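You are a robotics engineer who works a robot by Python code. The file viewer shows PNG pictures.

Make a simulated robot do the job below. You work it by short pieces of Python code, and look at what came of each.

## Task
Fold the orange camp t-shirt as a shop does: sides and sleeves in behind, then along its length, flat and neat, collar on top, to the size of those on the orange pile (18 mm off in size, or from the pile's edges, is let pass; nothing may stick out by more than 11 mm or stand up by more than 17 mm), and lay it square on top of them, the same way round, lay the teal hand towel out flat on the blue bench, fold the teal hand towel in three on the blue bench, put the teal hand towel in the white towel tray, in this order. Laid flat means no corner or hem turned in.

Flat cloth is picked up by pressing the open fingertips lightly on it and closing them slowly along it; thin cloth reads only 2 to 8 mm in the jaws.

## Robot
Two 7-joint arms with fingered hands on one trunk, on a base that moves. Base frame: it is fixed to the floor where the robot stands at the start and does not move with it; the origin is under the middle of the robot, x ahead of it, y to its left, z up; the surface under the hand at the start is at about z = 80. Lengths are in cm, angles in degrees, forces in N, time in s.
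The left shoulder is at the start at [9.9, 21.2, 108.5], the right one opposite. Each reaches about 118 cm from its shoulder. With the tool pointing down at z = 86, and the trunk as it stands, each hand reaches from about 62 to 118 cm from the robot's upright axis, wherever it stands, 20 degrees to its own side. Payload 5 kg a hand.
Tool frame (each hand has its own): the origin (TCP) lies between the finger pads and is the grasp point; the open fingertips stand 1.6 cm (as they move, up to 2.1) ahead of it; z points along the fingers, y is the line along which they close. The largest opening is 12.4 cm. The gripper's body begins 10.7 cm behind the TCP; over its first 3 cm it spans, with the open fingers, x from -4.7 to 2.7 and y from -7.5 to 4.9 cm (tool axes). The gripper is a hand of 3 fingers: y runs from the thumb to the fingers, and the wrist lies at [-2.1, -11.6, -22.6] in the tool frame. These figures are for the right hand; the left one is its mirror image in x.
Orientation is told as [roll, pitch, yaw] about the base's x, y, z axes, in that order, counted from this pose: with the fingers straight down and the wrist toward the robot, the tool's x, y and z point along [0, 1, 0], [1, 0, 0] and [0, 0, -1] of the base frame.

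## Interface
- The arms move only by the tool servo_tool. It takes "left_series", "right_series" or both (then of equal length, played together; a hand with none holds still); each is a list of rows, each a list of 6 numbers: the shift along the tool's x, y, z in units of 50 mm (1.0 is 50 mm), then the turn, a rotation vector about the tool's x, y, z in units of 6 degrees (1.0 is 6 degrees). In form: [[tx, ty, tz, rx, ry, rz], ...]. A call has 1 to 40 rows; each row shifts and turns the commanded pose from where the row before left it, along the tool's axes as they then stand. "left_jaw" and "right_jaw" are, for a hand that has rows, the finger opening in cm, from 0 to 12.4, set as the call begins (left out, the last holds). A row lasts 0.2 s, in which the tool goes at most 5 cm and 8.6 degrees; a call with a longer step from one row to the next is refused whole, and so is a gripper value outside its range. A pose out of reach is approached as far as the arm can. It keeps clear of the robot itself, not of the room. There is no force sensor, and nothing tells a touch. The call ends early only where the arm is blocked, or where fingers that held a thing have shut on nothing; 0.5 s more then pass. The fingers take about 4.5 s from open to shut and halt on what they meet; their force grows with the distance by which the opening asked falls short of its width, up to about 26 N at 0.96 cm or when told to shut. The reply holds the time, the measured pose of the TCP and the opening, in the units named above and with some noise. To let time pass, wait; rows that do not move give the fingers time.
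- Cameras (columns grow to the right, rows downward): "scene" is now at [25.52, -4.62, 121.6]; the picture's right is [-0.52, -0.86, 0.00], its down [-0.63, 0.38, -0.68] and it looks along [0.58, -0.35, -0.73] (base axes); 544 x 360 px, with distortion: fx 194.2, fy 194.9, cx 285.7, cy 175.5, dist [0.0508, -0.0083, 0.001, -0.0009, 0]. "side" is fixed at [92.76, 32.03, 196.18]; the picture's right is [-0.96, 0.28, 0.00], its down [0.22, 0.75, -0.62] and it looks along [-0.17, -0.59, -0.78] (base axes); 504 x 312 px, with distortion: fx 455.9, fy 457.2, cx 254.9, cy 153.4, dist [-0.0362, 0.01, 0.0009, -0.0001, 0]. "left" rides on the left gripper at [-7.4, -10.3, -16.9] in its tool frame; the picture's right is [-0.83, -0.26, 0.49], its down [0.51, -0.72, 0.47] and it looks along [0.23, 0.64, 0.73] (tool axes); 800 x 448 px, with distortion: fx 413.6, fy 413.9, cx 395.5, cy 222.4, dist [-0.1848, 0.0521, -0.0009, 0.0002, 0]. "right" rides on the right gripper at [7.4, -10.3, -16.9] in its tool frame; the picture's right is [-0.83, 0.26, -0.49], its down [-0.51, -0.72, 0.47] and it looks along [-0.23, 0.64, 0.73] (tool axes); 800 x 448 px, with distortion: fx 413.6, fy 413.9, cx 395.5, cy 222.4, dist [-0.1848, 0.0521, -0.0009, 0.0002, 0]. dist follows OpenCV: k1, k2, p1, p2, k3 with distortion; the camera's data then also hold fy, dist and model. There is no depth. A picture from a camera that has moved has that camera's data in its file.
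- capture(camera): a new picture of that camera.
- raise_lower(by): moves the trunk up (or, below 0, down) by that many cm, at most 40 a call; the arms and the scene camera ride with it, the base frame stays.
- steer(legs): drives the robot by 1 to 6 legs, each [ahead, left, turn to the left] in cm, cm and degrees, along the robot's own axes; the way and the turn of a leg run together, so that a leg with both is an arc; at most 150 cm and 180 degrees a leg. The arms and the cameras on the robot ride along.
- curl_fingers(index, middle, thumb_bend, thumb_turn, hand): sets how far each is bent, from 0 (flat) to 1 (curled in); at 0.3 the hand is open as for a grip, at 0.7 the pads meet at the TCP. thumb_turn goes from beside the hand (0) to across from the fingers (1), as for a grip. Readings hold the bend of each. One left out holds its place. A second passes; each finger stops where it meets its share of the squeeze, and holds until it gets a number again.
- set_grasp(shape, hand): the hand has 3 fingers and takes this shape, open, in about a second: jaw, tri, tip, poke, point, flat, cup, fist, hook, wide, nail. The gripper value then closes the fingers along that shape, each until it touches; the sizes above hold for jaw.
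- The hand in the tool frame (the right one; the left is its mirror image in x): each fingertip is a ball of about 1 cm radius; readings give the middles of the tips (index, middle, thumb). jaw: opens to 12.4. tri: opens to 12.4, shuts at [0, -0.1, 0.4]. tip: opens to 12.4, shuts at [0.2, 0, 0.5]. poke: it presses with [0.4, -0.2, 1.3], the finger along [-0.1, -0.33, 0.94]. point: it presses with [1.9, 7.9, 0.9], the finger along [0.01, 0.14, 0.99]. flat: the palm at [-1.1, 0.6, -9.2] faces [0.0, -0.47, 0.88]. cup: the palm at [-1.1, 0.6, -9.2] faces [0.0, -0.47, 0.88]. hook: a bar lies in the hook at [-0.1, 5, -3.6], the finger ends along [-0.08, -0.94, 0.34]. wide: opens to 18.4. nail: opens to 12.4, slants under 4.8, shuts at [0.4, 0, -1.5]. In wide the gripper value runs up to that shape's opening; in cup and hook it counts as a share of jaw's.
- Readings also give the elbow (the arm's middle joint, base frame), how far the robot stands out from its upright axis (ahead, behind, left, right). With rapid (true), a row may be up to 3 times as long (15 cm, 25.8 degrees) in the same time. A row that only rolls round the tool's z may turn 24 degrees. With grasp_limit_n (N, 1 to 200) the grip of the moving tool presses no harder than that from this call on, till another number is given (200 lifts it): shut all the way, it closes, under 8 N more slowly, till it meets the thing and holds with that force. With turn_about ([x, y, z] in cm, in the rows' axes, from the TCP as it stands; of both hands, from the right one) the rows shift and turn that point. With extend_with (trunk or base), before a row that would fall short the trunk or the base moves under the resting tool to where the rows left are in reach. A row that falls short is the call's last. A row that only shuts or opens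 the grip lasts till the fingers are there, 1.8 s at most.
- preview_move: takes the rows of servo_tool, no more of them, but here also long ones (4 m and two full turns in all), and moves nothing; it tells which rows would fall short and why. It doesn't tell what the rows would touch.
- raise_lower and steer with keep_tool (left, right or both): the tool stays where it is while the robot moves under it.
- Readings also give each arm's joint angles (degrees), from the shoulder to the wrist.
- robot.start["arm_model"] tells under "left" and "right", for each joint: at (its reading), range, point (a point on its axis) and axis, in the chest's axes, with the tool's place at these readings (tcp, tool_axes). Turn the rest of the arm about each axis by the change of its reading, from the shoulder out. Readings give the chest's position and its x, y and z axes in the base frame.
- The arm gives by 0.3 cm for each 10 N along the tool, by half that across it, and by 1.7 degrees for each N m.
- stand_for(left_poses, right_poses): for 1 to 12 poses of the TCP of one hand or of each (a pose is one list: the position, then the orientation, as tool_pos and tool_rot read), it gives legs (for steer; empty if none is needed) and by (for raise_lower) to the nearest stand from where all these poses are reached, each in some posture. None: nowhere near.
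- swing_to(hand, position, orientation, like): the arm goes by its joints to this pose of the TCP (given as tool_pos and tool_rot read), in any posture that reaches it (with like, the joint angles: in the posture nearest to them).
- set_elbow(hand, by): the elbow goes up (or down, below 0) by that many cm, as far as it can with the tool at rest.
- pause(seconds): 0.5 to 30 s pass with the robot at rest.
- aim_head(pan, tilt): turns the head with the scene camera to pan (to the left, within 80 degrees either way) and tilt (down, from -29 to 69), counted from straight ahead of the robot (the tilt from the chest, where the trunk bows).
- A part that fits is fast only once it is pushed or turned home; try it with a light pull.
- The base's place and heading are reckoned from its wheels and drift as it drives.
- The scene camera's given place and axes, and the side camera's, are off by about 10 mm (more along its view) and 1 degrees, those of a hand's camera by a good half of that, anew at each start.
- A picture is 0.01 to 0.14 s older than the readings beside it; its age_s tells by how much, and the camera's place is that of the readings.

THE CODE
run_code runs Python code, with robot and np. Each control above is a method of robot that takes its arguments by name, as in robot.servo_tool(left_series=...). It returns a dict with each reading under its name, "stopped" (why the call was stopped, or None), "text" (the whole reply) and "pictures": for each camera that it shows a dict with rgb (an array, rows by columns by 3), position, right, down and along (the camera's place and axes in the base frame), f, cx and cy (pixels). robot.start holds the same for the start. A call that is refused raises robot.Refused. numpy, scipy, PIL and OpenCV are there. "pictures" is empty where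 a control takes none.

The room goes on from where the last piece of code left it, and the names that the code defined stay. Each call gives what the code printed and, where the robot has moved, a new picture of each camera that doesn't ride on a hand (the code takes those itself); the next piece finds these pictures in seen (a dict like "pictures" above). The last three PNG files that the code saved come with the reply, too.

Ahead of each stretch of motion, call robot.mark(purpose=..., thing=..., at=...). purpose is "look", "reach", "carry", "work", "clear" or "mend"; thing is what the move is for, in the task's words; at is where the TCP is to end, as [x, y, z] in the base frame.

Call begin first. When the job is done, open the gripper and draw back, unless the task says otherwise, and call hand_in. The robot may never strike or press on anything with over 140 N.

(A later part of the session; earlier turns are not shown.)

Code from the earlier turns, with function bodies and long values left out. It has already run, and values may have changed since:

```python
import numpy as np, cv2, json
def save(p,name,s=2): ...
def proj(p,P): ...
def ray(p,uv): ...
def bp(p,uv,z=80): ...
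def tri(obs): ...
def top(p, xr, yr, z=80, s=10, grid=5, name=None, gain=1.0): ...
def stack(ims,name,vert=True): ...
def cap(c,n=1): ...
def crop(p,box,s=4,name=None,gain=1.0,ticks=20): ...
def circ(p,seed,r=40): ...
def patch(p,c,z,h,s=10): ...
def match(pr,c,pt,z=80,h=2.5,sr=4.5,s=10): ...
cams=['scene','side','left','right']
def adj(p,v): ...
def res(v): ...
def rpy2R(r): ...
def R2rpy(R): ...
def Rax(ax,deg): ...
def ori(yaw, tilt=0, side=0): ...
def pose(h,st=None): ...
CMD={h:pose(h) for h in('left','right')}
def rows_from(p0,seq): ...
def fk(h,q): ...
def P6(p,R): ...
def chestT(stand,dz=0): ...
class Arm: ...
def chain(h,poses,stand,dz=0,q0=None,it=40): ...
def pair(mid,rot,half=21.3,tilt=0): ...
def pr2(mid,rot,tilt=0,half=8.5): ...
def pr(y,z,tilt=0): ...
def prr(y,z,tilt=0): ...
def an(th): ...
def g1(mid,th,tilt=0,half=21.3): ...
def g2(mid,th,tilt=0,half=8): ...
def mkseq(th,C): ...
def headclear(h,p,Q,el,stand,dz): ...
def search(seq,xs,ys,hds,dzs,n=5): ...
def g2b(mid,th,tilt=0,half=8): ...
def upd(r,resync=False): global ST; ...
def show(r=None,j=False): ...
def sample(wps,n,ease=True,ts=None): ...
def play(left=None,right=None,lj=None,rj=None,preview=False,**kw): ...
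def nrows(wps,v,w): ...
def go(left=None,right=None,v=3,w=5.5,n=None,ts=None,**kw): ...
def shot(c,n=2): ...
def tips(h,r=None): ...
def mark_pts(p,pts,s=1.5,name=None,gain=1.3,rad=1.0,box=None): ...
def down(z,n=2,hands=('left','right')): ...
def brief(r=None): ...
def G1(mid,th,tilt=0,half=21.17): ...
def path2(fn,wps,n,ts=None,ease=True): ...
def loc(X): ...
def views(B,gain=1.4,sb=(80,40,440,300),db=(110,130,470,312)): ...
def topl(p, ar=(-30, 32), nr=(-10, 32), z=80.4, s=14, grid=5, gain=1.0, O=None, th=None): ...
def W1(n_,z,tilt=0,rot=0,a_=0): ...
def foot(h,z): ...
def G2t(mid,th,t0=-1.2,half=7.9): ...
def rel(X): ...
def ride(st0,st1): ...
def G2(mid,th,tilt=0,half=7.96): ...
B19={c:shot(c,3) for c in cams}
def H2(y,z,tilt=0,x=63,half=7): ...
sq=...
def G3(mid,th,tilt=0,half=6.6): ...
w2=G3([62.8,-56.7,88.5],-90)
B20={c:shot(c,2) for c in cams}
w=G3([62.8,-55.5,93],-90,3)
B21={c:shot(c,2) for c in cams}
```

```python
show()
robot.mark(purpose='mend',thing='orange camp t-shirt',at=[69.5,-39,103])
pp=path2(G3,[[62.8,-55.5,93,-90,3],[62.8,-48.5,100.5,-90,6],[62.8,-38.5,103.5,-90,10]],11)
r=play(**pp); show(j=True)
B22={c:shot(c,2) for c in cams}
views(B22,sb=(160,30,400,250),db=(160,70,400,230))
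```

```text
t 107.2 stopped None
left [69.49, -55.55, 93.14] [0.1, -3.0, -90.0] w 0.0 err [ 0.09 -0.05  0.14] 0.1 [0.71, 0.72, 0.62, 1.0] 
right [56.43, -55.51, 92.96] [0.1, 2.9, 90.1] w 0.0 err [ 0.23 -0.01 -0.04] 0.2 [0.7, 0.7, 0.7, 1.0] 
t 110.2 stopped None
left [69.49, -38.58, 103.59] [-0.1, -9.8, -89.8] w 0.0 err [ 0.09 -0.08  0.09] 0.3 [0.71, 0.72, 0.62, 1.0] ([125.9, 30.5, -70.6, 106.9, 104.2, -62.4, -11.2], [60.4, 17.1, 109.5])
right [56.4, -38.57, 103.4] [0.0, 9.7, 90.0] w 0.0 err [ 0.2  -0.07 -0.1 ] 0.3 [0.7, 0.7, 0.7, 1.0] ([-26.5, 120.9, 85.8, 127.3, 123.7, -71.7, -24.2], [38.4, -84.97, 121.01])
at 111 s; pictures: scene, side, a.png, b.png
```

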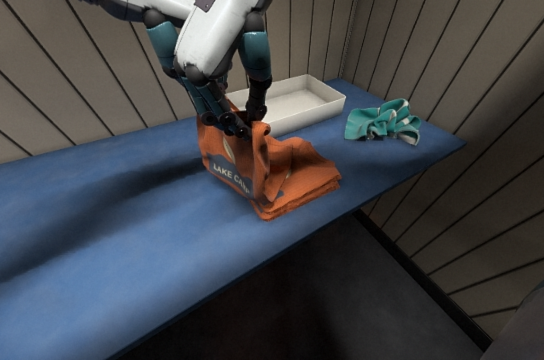

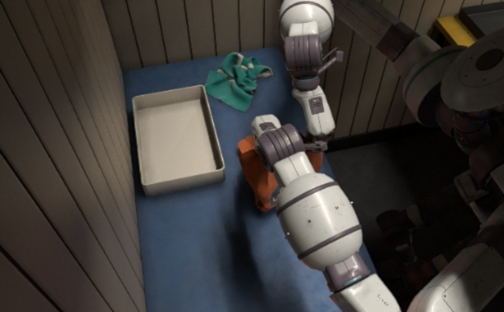

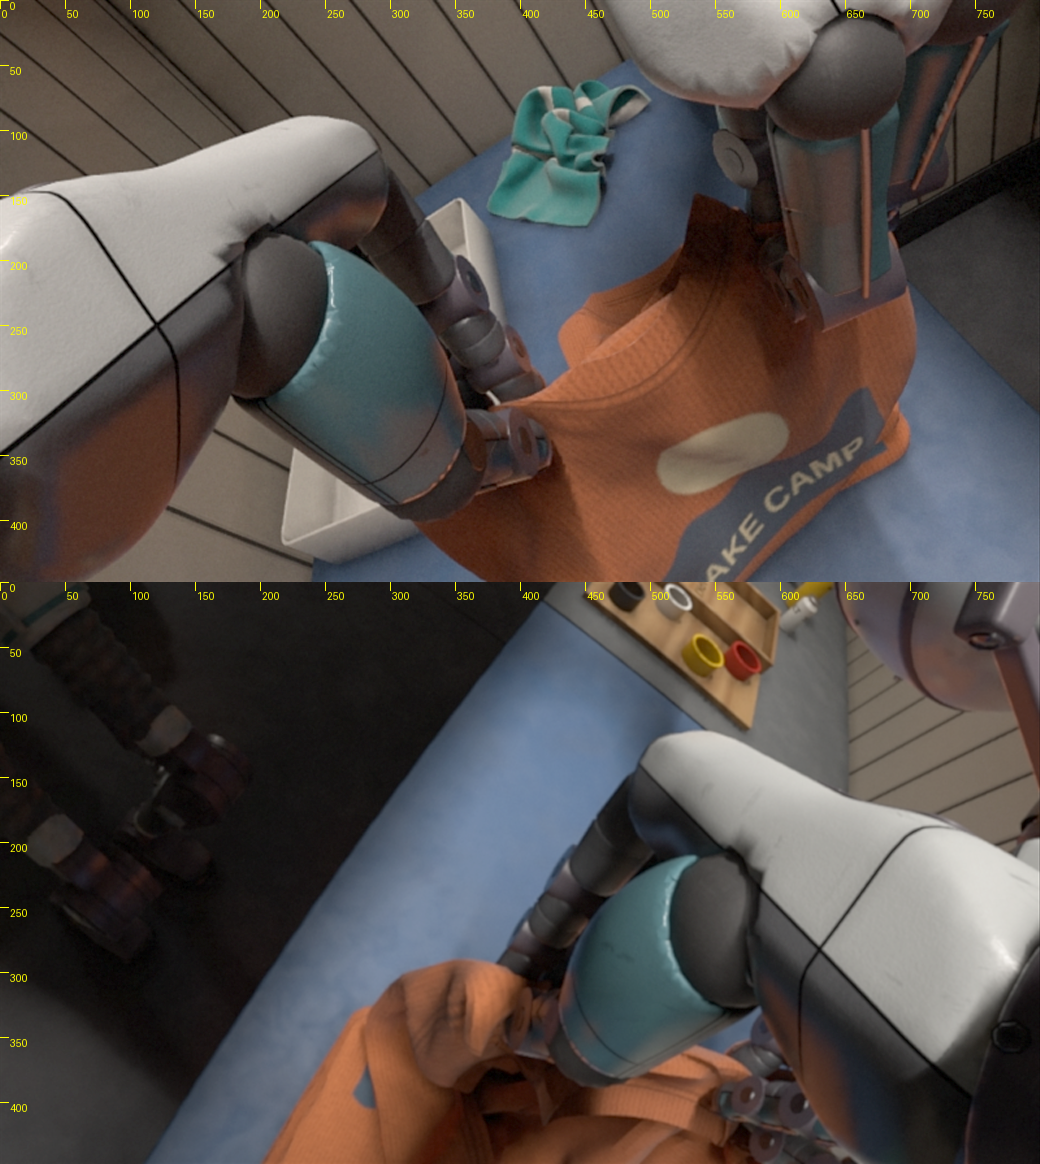

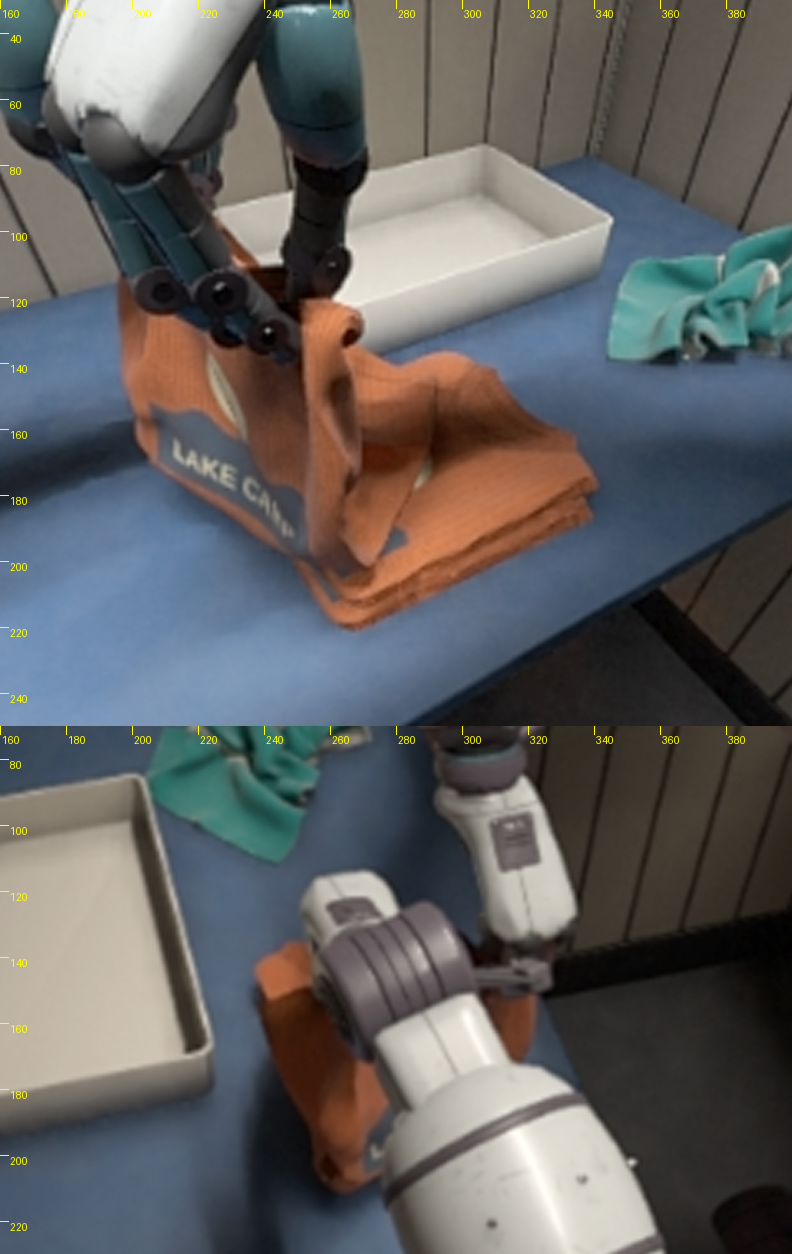

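```python
B22={c:shot(c,4) for c in cams}
crop(B22['scene'],(185,90,350,230),8,'a.png',gain=1.6)
crop(B22['right'],(190,260,680,448),3.3,'b.png',gain=1.7)
stack([crop(B22['left'],(380,130,720,448),3,gain=1.5),crop(B21['right'],(230,250,680,448),2.2,gain=1.7)],'c.png',False)
```

```text
at 111 s; pictures: a.png, b.png
```

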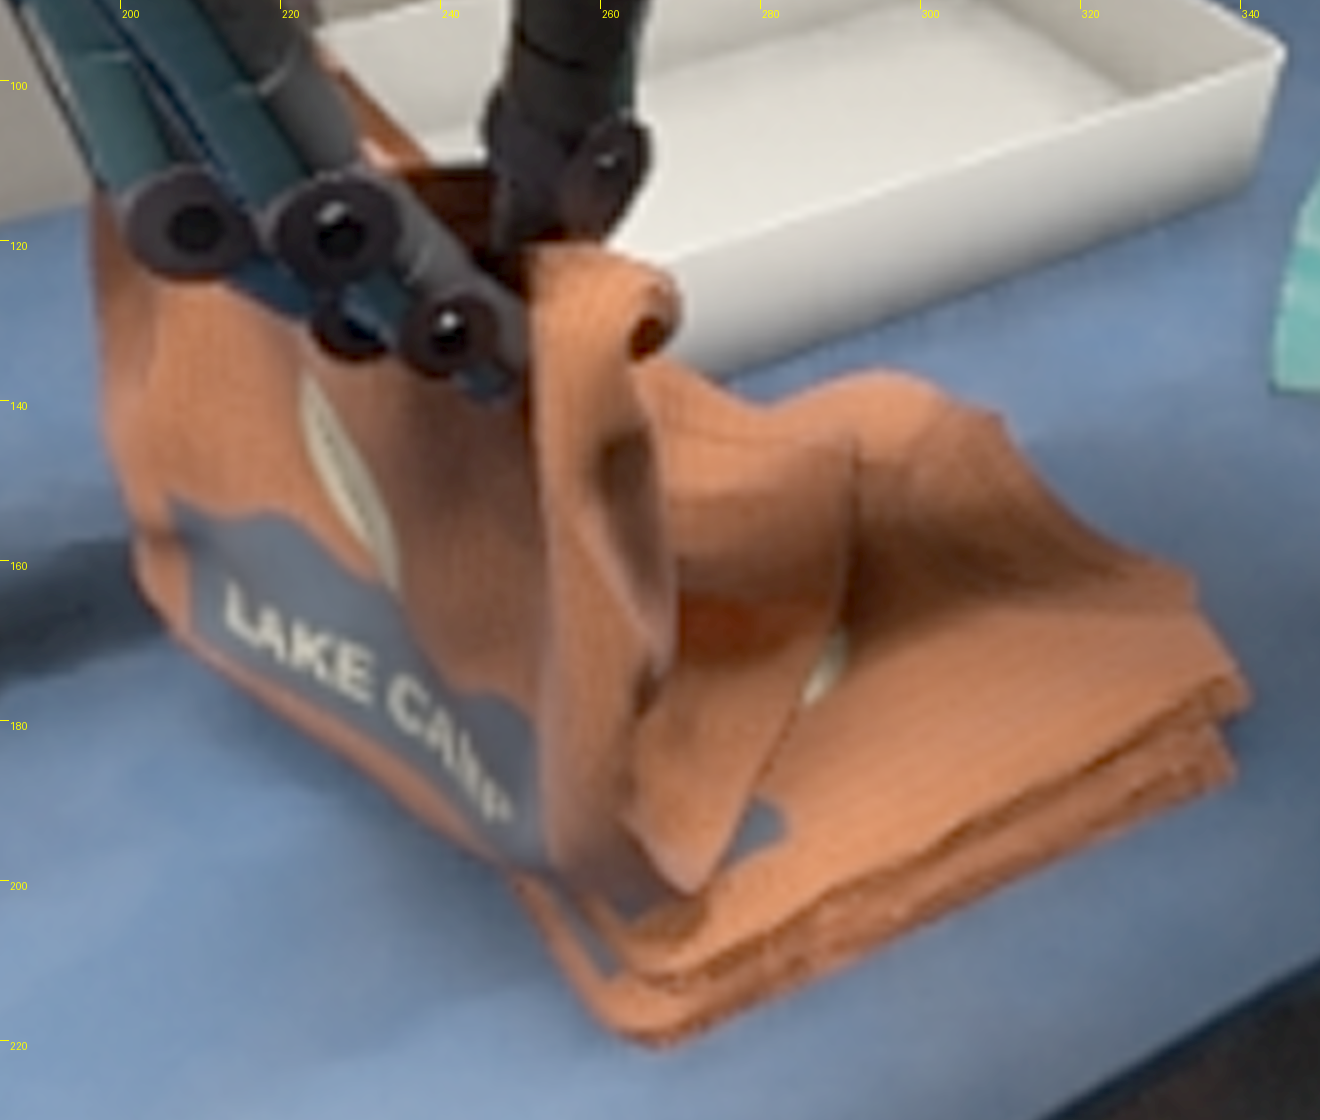

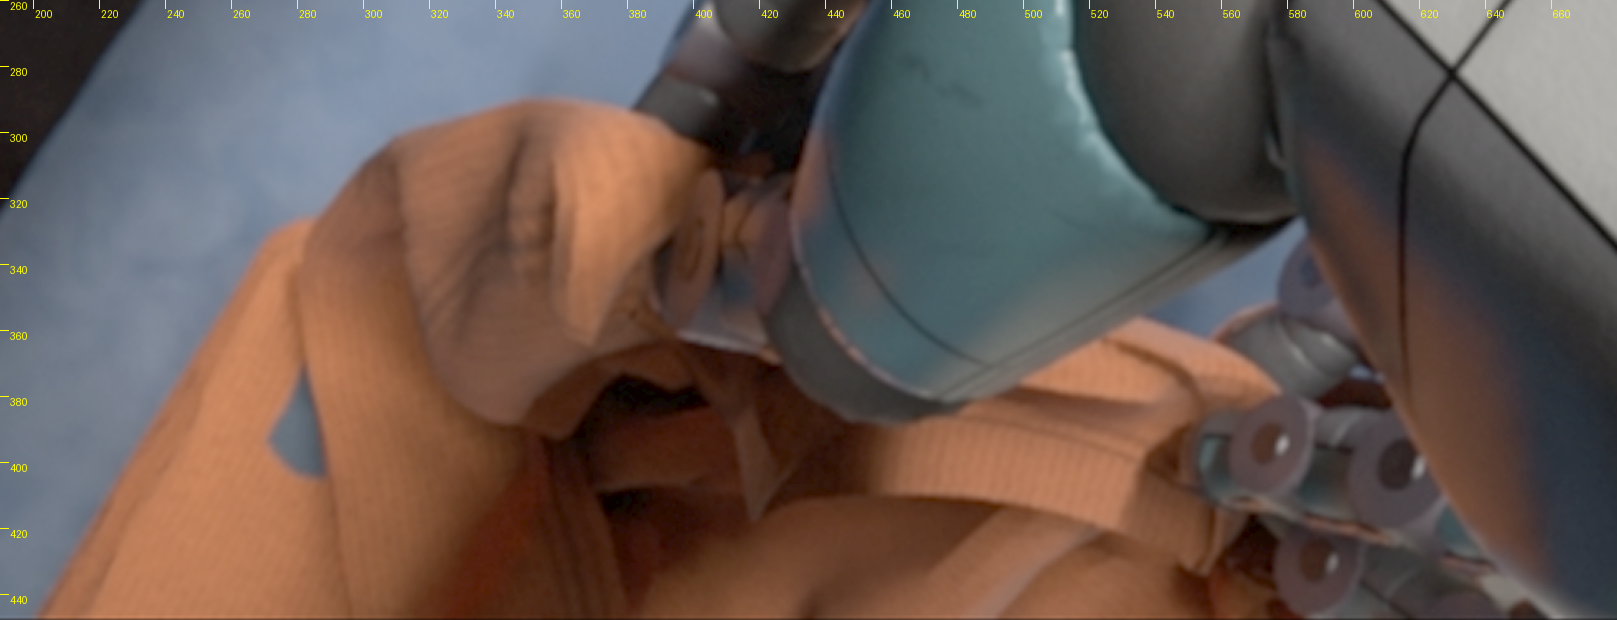

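```python
robot.mark(purpose='mend',thing='orange camp t-shirt',at=[78,10,84])
pp=path2(G3,[[62.8,-38.5,103.5,-90,10],[65,-28,103,-95,6],[67,-19,100,-98,2]],10)
r=play(**pp,preview=True)
if 'every row' in r['text']:
    r=play(**pp); show(j=True)
    B23={c:shot(c,2) for c in cams}
    views(B23,sb=(100,30,380,250),db=(160,100,400,290))
```

```text
every row is in reach
left fingertips at the last pose, as now bent (base frame): [[72.9, -19.9, 99.7], [75.1, -20.1, 99.8], [73.9, -17.8, 99.7]]
right fingertips at the last pose, as now bent (base frame): [[60.3, -17.4, 99.4], [62.3, -17.5, 99.4], [61.3, -19.3, 99.7]]
t 113.8 stopped None
left [73.6, -19.97, 100.05] [-0.2, -2.2, -97.7] w 0.0 err [ 0.06 -0.05  0.05] 0.4 [0.71, 0.72, 0.62, 1.0] ([121.9, 44.0, -67.5, 103.7, 114.3, -77.5, -34.7], [54.49, 26.89, 107.1])
right [60.64, -18.06, 99.88] [0.0, 2.1, 82.1] w 0.0 err [ 0.18  0.02 -0.12] 0.1 [0.7, 0.7, 0.7, 1.0] ([-29.4, 143.2, 82.3, 122.2, 110.9, -51.0, -1.1], [51.21, -72.1, 124.8])
at 117 s; pictures: scene, side, a.png, b.png
```

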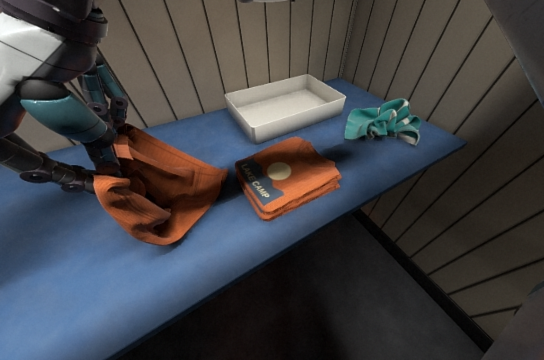

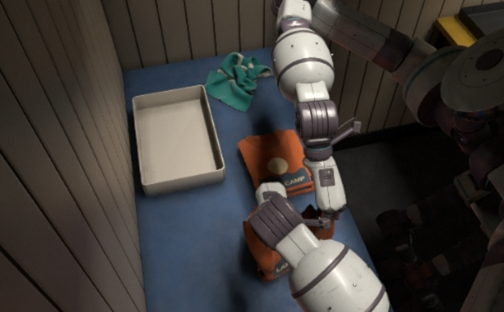

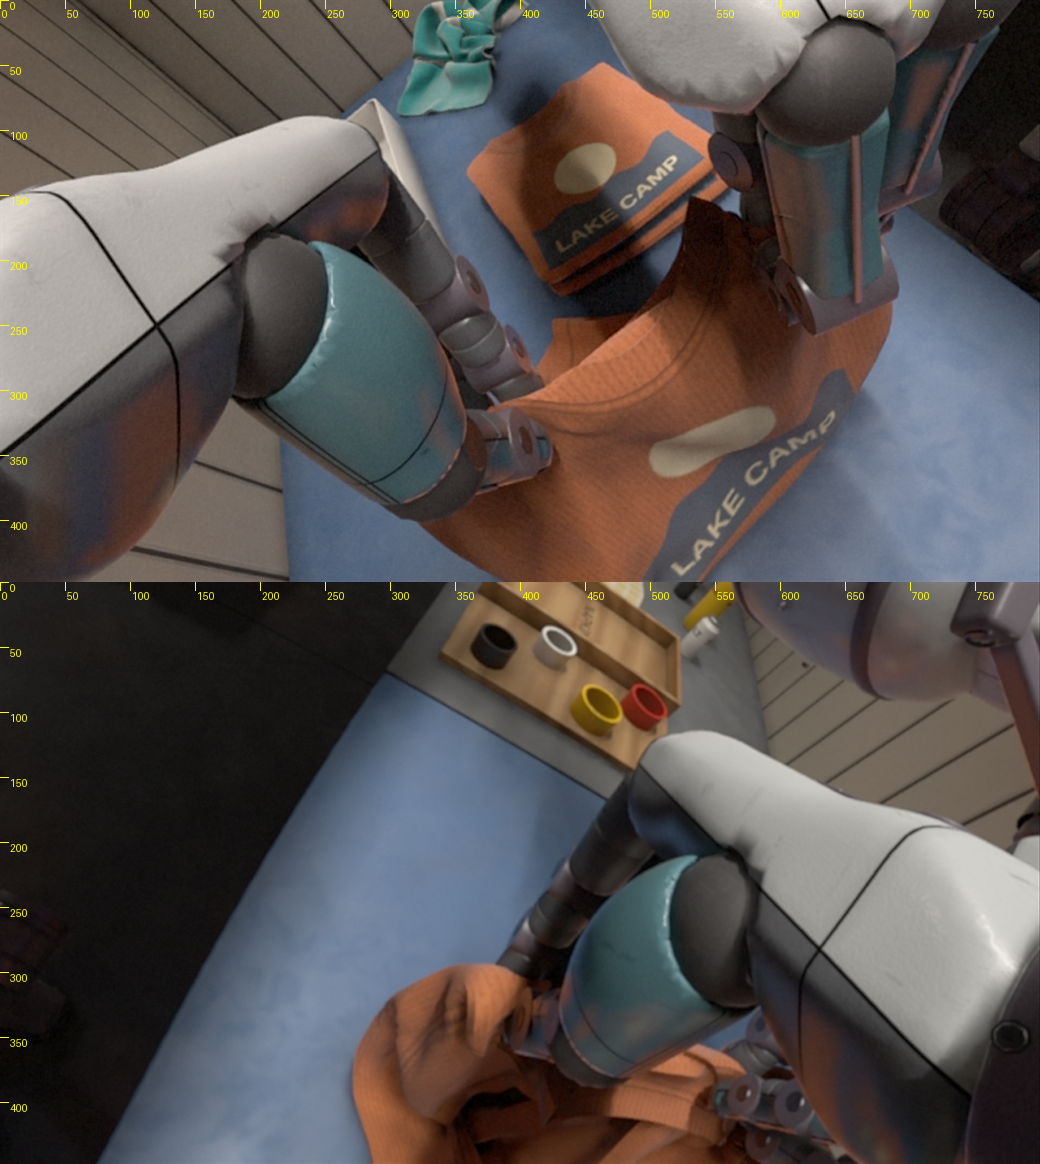

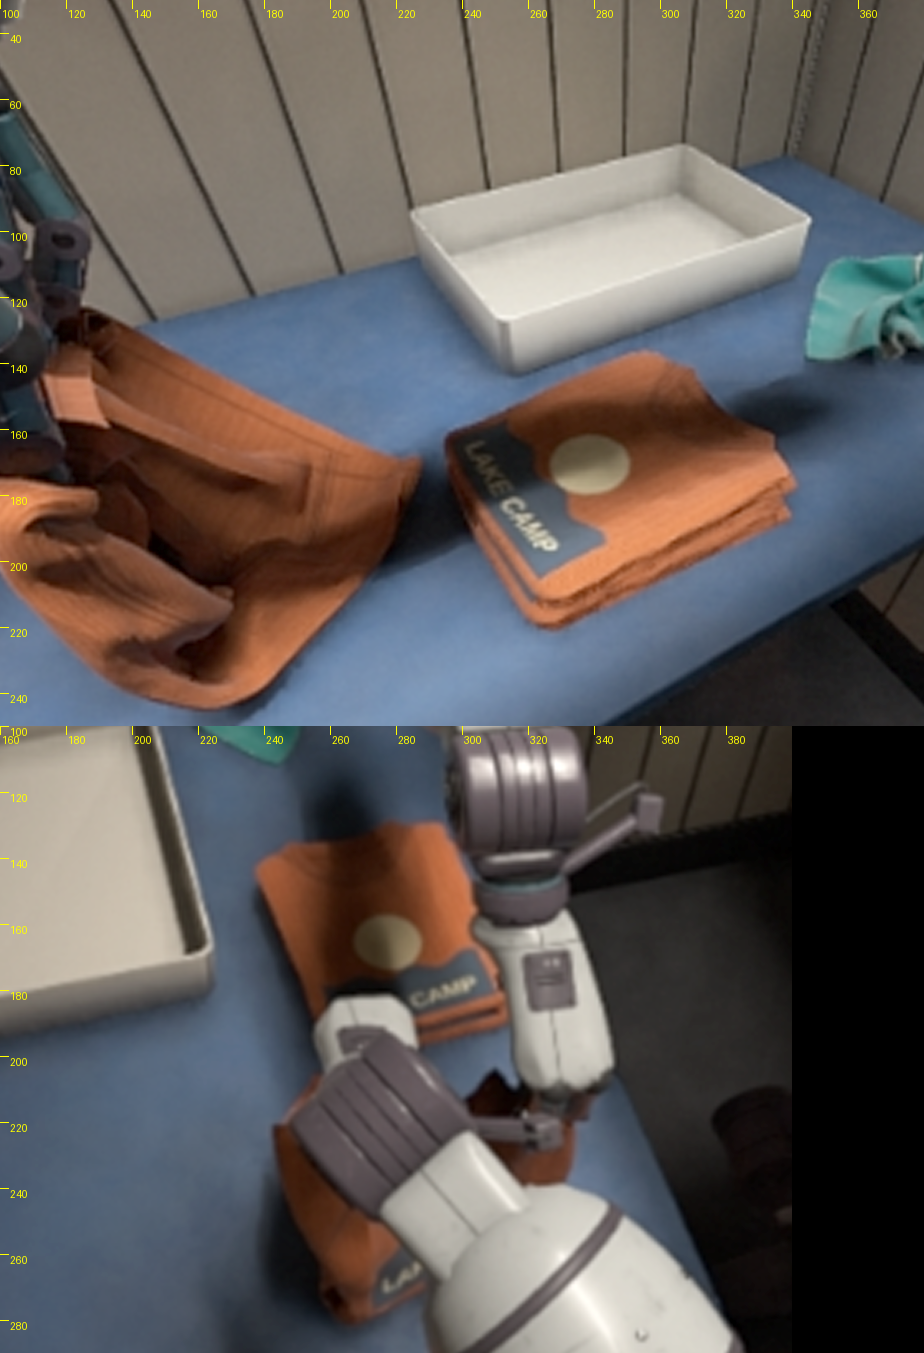

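```python
sq=[G3([67,-19,100],-98,2),G3([69,-5,90],-98,10),G3([71,9,83.5],-98,20),G3([71,9,82],-98,0,8),G3([71,9,108],-98,0,8),G3([66,-33,82],-98,0,8),G3([68,-12,100],-98,0,8)]
search(sq,(0,4,8),(-8,0,8,16),(0,8,16,24),(0,),10)
```

```text
(0.0, -4, 8, 8, 8, 0, [[20, 37, 43, 39, 27, 4, 25], [15, 11, 9, 12, 19, 20, 12]], [41, 36])
(0.0, -3, 8, -8, 24, 0, [[17, 31, 32, 33, 21, 3, 22], [5, 6, 9, 12, 19, 5, 3]], [40, 37])
(0.0, -3, 8, 0, 16, 0, [[19, 35, 37, 36, 25, 3, 24], [9, 8, 9, 11, 18, 12, 7]], [41, 36])
(0.0, -3, 8, 16, 0, 0, [[21, 39, 46, 41, 29, 3, 27], [23, 15, 9, 15, 20, 30, 18]], [40, 38])
(0.0, -1, 4, 0, 16, 0, [[16, 32, 35, 35, 23, 1, 21], [14, 13, 9, 16, 20, 17, 12]], [39, 40])
(0.0, -1, 4, 8, 8, 0, [[18, 35, 40, 37, 26, 1, 23], [20, 16, 8, 18, 19, 25, 17]], [40, 40])
(0.0, 0, 0, -8, 16, 0, [[22, 35, 29, 30, 19, 7, 26], [18, 21, 0, 8, 10, 16, 17]], [42, 44])
(0.0, 0, 4, -8, 16, 0, [[25, 37, 31, 32, 20, 10, 29], [12, 16, 0, 9, 10, 11, 11]], [44, 40])
(0.1, 0, 4, -8, 24, 0, [[14, 28, 30, 31, 20, 0, 18], [10, 12, 10, 17, 20, 10, 8]], [40, 41])
(0.5, 0, 4, 0, 8, 0, [[27, 40, 37, 35, 23, 12, 32], [17, 17, 0, 8, 10, 18, 15]], [44, 40])
at 117 s; pictures: none, as the robot has not moved
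```

```python
r=robot.steer(legs=[[1.3,23.3,15]],keep_tool='both'); upd(r); print(r['stopped'],r['robot x, y, heading'],r['chest position']); show(j=True)
B24={c:shot(c,2) for c in cams}
pp=path2(G3,[[67,-19,100,-98,2],[69,-5,90,-98,10],[71,9,83.6,-98,20]],16)
r=play(**pp,preview=True)
views(B24,sb=(160,30,440,280),db=(160,100,400,290))
```

```text
None [5.07, -0.56, 12.7] [13.2, 1.12, 109.63]
t 122.3 stopped None
left [73.54, -20.84, 100.15] [0.1, -2.2, -98.0] w 0.0 err [ 0.   -0.92  0.15] 0.2 [0.71, 0.72, 0.62, 1.0] ([127.8, -0.1, -74.7, 79.7, 108.7, -71.3, -31.4], [57.61, 29.11, 110.69])
right [60.57, -18.92, 99.9] [-0.1, 2.1, 81.7] w 0.0 err [ 0.11 -0.84 -0.1 ] 0.3 [0.7, 0.7, 0.7, 1.0] ([-22.8, 93.7, 79.3, 130.2, 118.6, -71.9, -24.0], [35.7, -64.28, 111.29])
every row is in reach
left fingertips at the last pose, as now bent (base frame): [[76.7, 7.1, 83.3], [79.0, 6.9, 83.3], [77.7, 9.0, 82.6]]
right fingertips at the last pose, as now bent (base frame): [[64.4, 9.6, 82.7], [66.4, 9.4, 82.7], [65.3, 7.8, 83.5]]
at 123 s; pictures: scene, side, a.png, b.png
```

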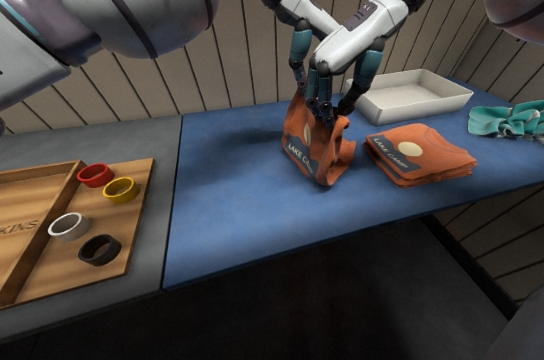

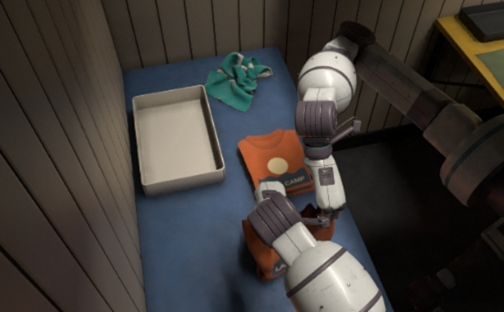

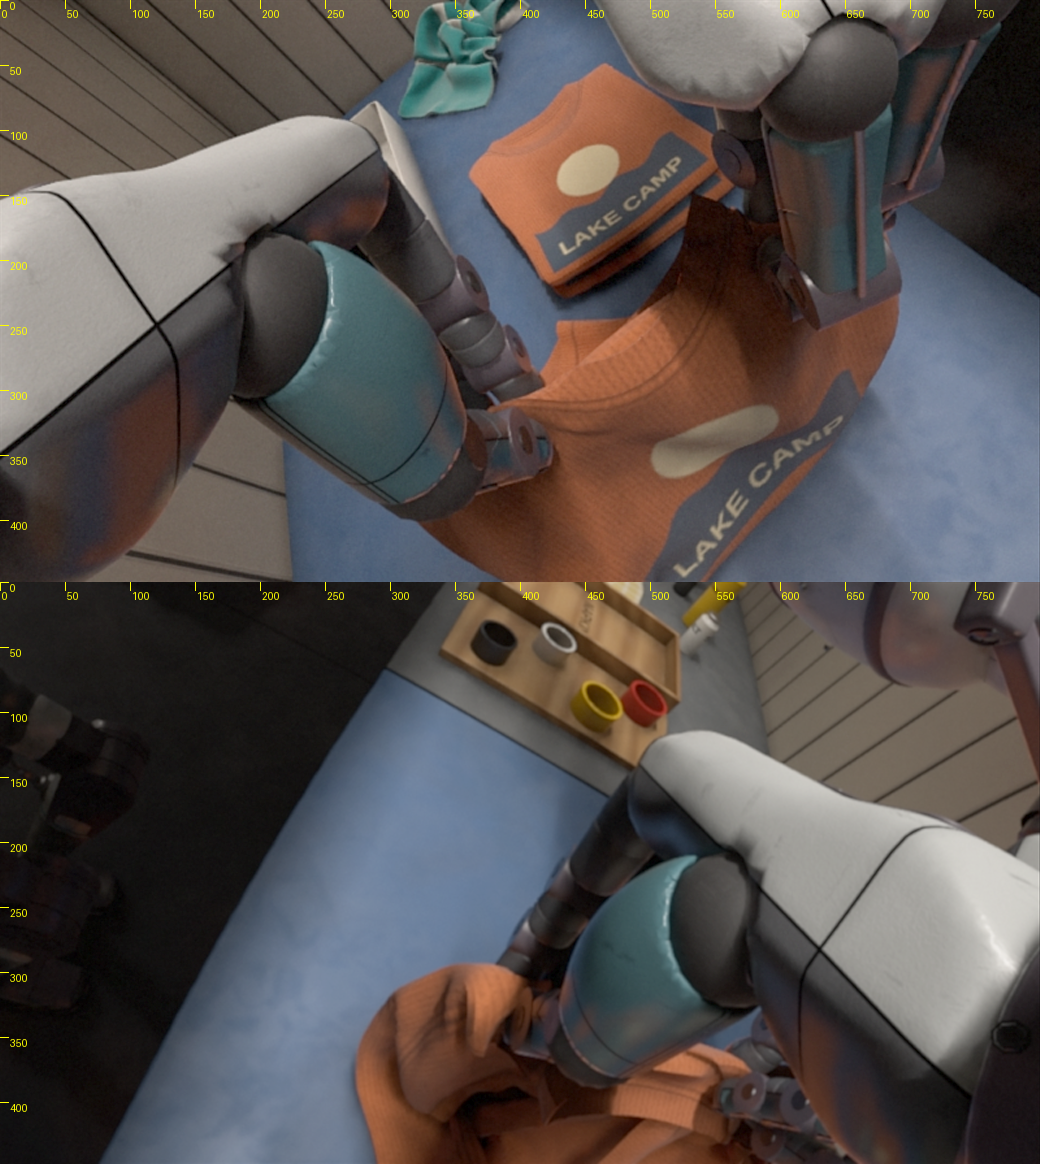

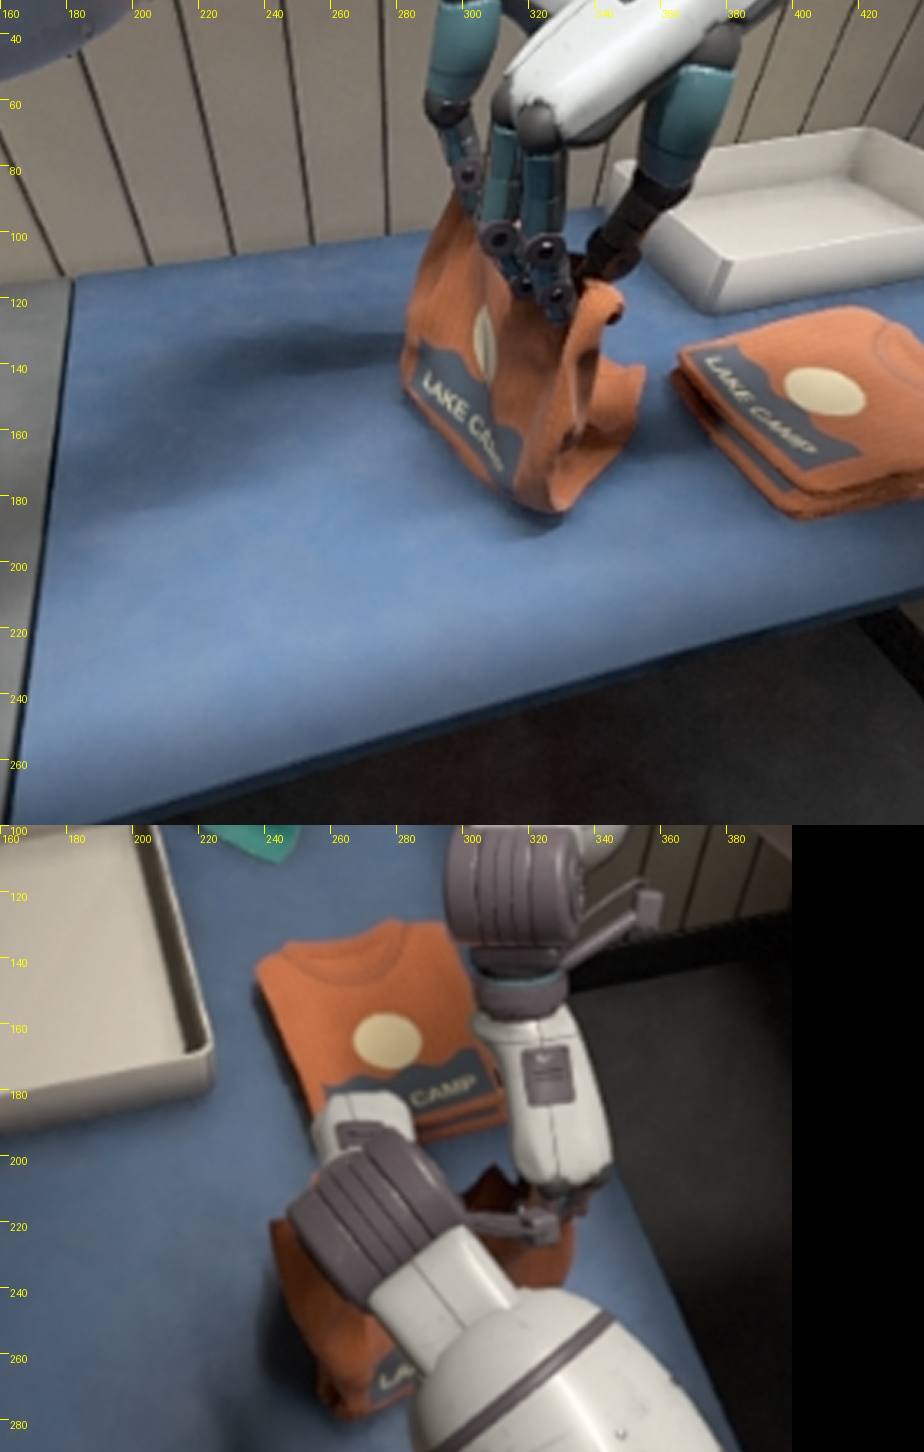

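```python
def resync():
    for h,e in(('left',[0.08,-0.05,0.08]),('right',[0.16,-0.02,-0.1])):
        p,R=pose(h); CMD[h]=(p-e,R)
resync()
pp=path2(G3,[[67,-19.85,100,-98,2],[69,-6,90,-98,10],[71,8,83.8,-98,20]],16)
r=play(**pp); show(j=True)
B25={c:shot(c,2) for c in cams}
views(B25,sb=(100,60,400,280),db=(160,150,400,312))
```

```text
t 126.4 stopped None
left [77.67, 7.0, 83.92] [-0.2, -20.1, -97.8] w 0.0 err [ 0.13 -0.08  0.12] 0.3 [0.71, 0.72, 0.62, 1.0] ([104.9, 27.5, -66.2, 85.1, 119.1, -71.5, -62.3], [46.4, 49.9, 93.8])
right [64.67, 8.9, 83.67] [-0.2, 20.2, 81.9] w 0.0 err [ 0.21 -0.02 -0.13] 0.3 [0.7, 0.7, 0.7, 1.0] ([-35.5, 141.7, 69.2, 118.9, 95.5, -58.6, 8.8], [62.5, -37.21, 119.61])
at 131 s; pictures: scene, side, a.png, b.png
```

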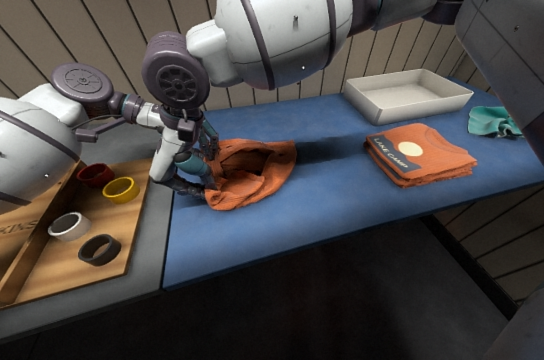

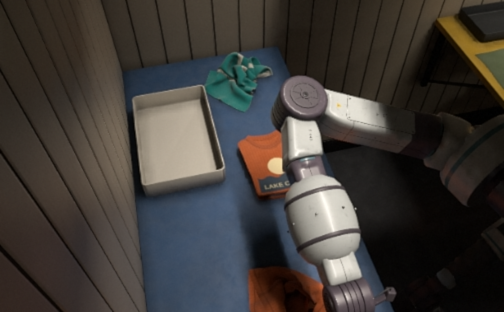

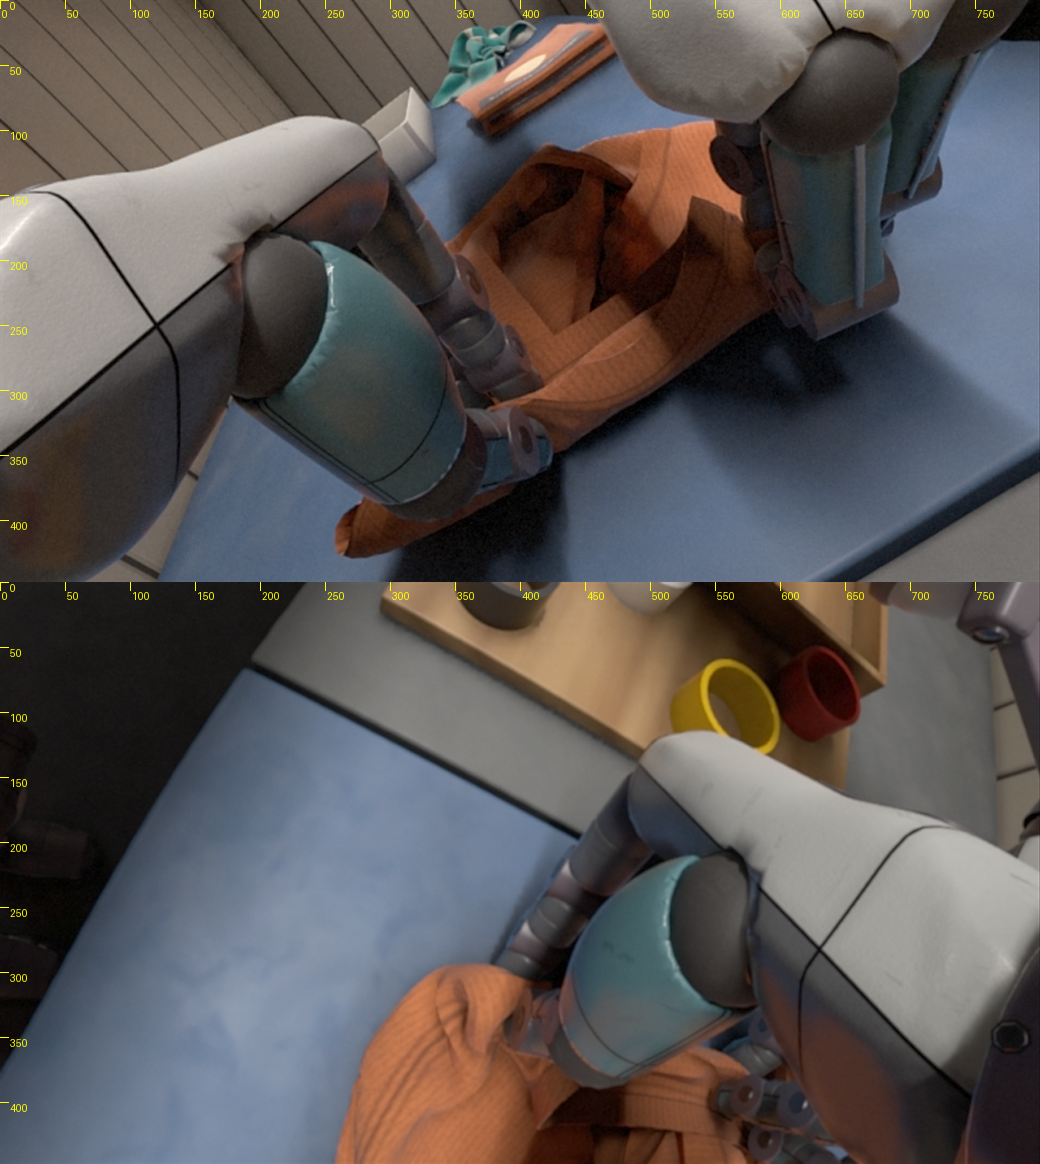

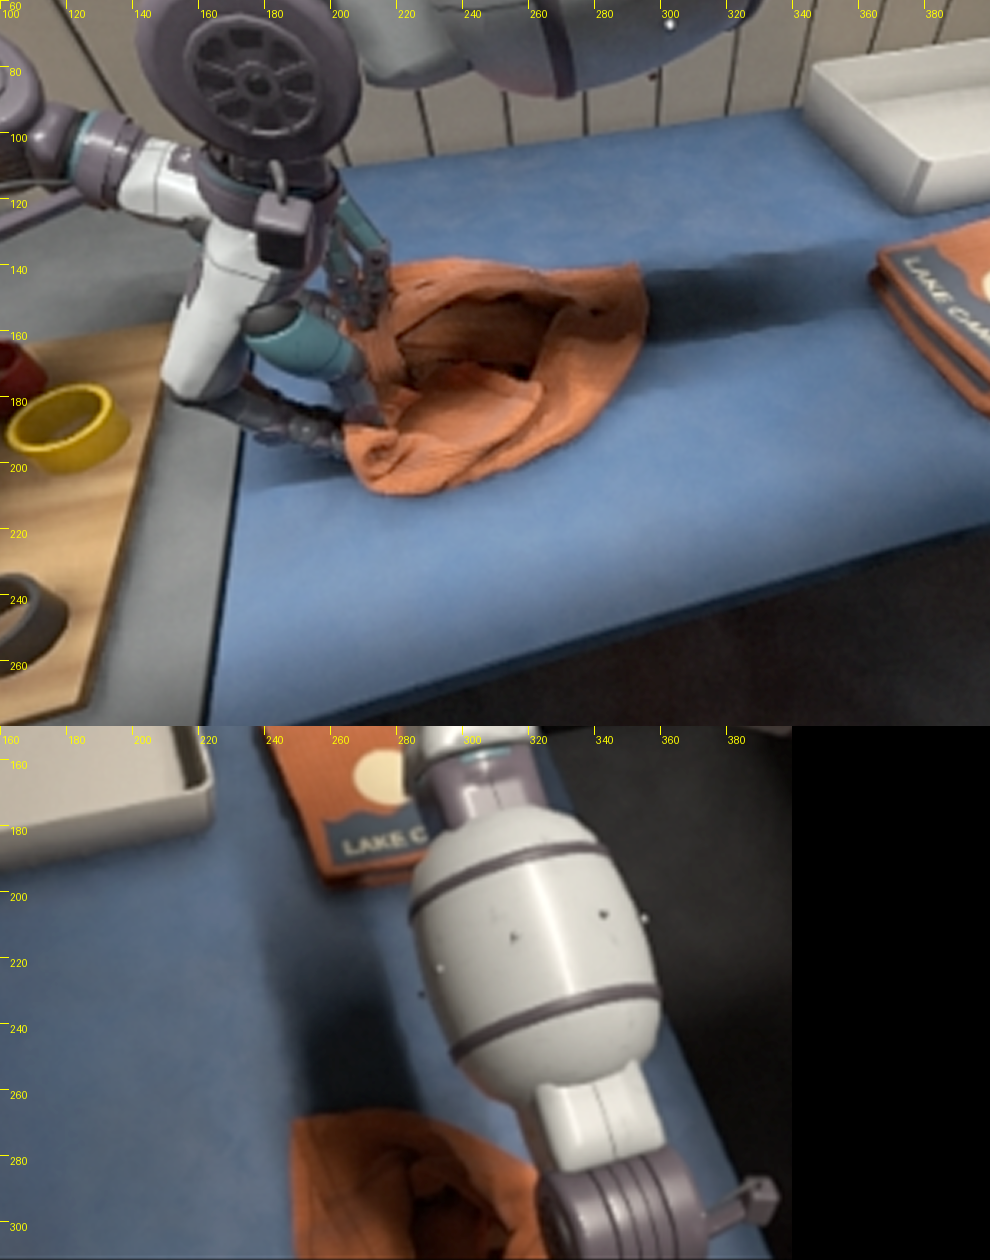

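```python
p,R=CMD['left']
r=play(left=[(p+[0,0,0.1*i],R) for i in range(1,7)],lj=3.5)
r=go(left=[(p+[0.5,3,3.5],ori(-98,-12)),(np.array([84,6,102]),ori(-80,0))],n=11,ts=[0,1,2.6],lj=4.5); show(j=True)
B26={c:shot(c,3) for c in cams}
views(B26,sb=(130,80,360,250),db=(160,190,400,312))
stack([top(B26[c],(52,95),(-28,18),z=81.5,s=14,grid=2,gain=1.4) for c in('scene','left')],'c.png',False)
```

```text
t 137.9 stopped None
left [84.13, 5.91, 102.07] [-0.1, 0.2, -80.0] w 4.44 err [ 0.13 -0.09  0.07] 0.2 [0.56, 0.56, 0.57, 1.0] ([128.1, 20.0, -72.6, 78.1, 108.5, -77.3, -33.6], [52.2, 45.01, 111.1])
right [64.64, 8.89, 83.67] [-0.2, 20.1, 81.9] w 0.0 err [ 0.18 -0.03 -0.13] 0.2 [0.7, 0.7, 0.7, 1.0] ([-35.6, 141.7, 69.2, 119.0, 95.4, -58.5, 8.8], [62.42, -37.29, 119.6])
at 138 s; pictures: scene, side, a.png, b.png, c.png
```

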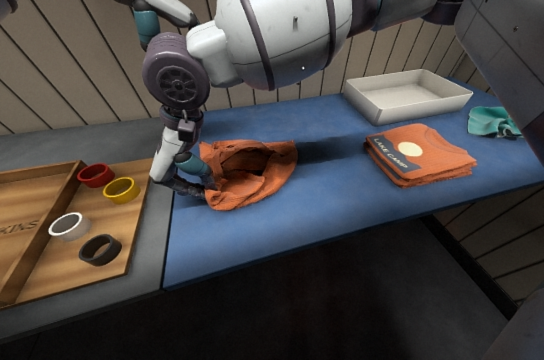

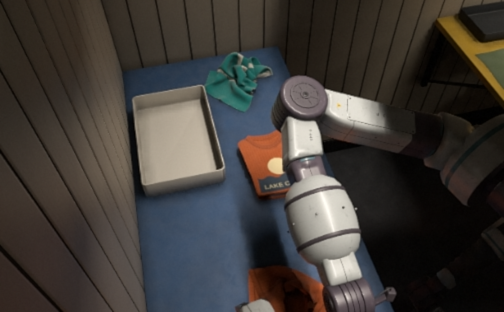

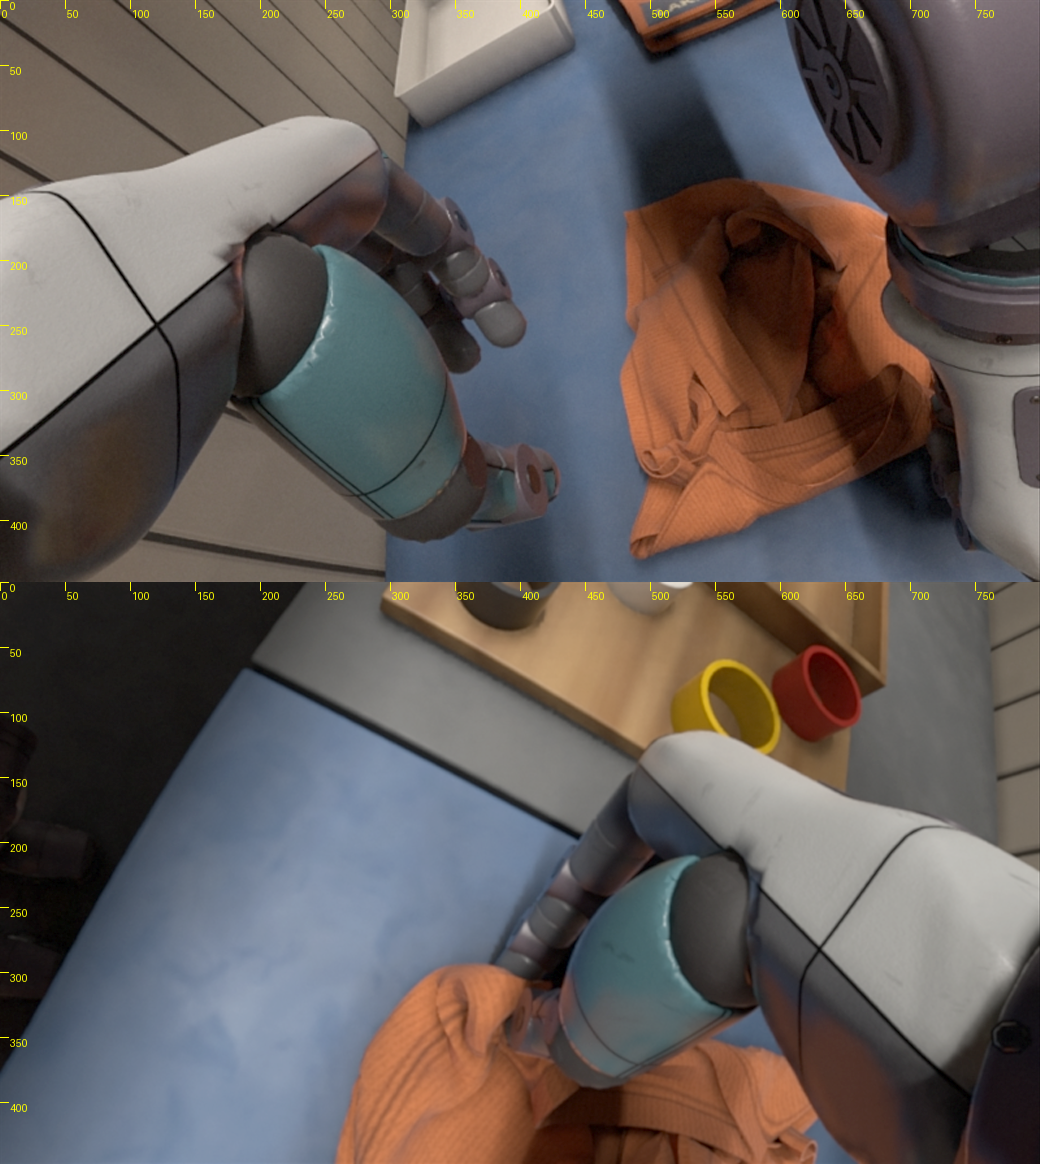

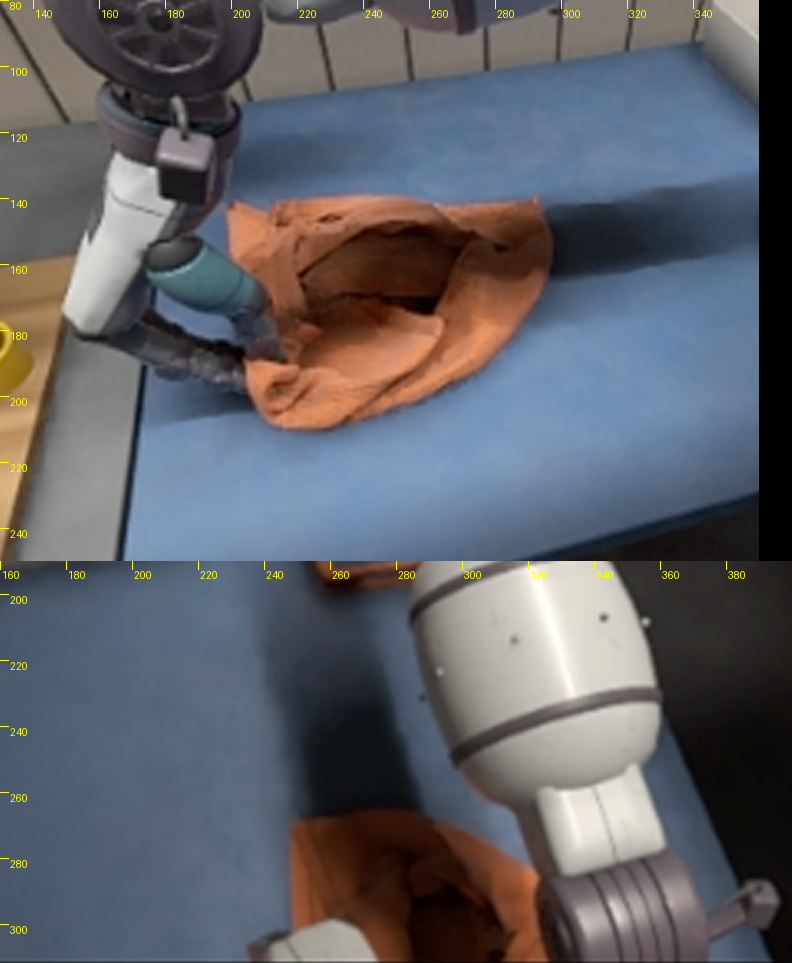

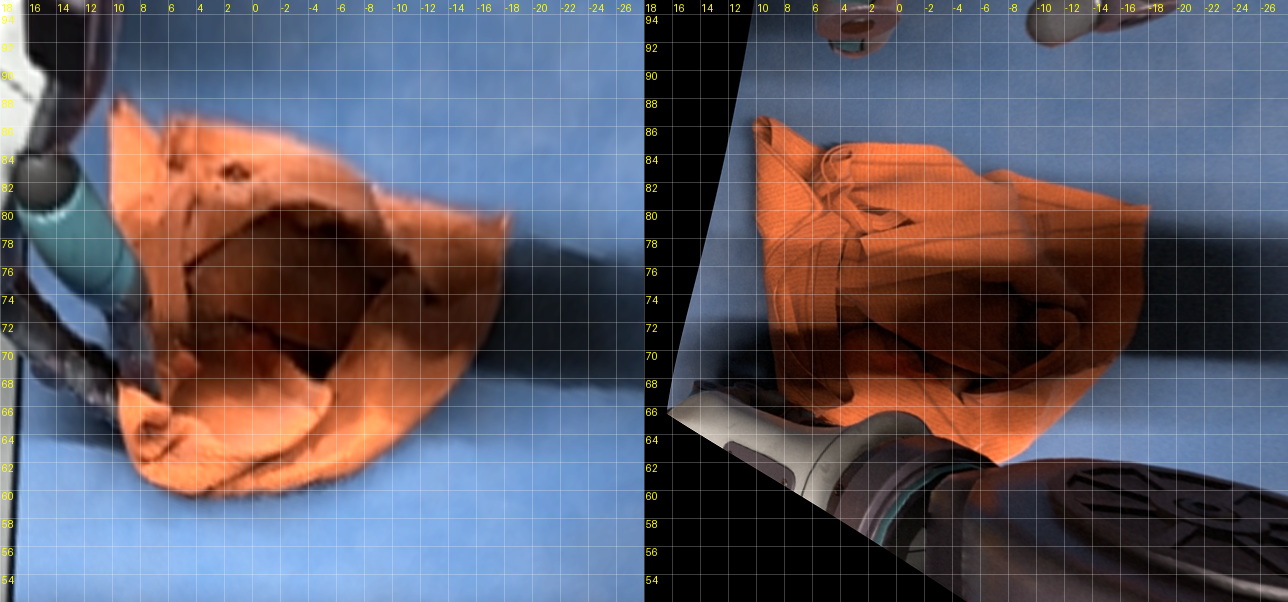

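```python
B26={c:shot(c,6) for c in cams}
crop(B26['left'],(460,120,740,440),4.2,'a.png',gain=1.6)
crop(B26['scene'],(190,125,310,220),10,'b.png',gain=1.5)
crop(B26['right'],(240,280,680,448),3.5,'c.png',gain=1.3)
```

```text
at 138 s; pictures: a.png, b.png, c.png
```

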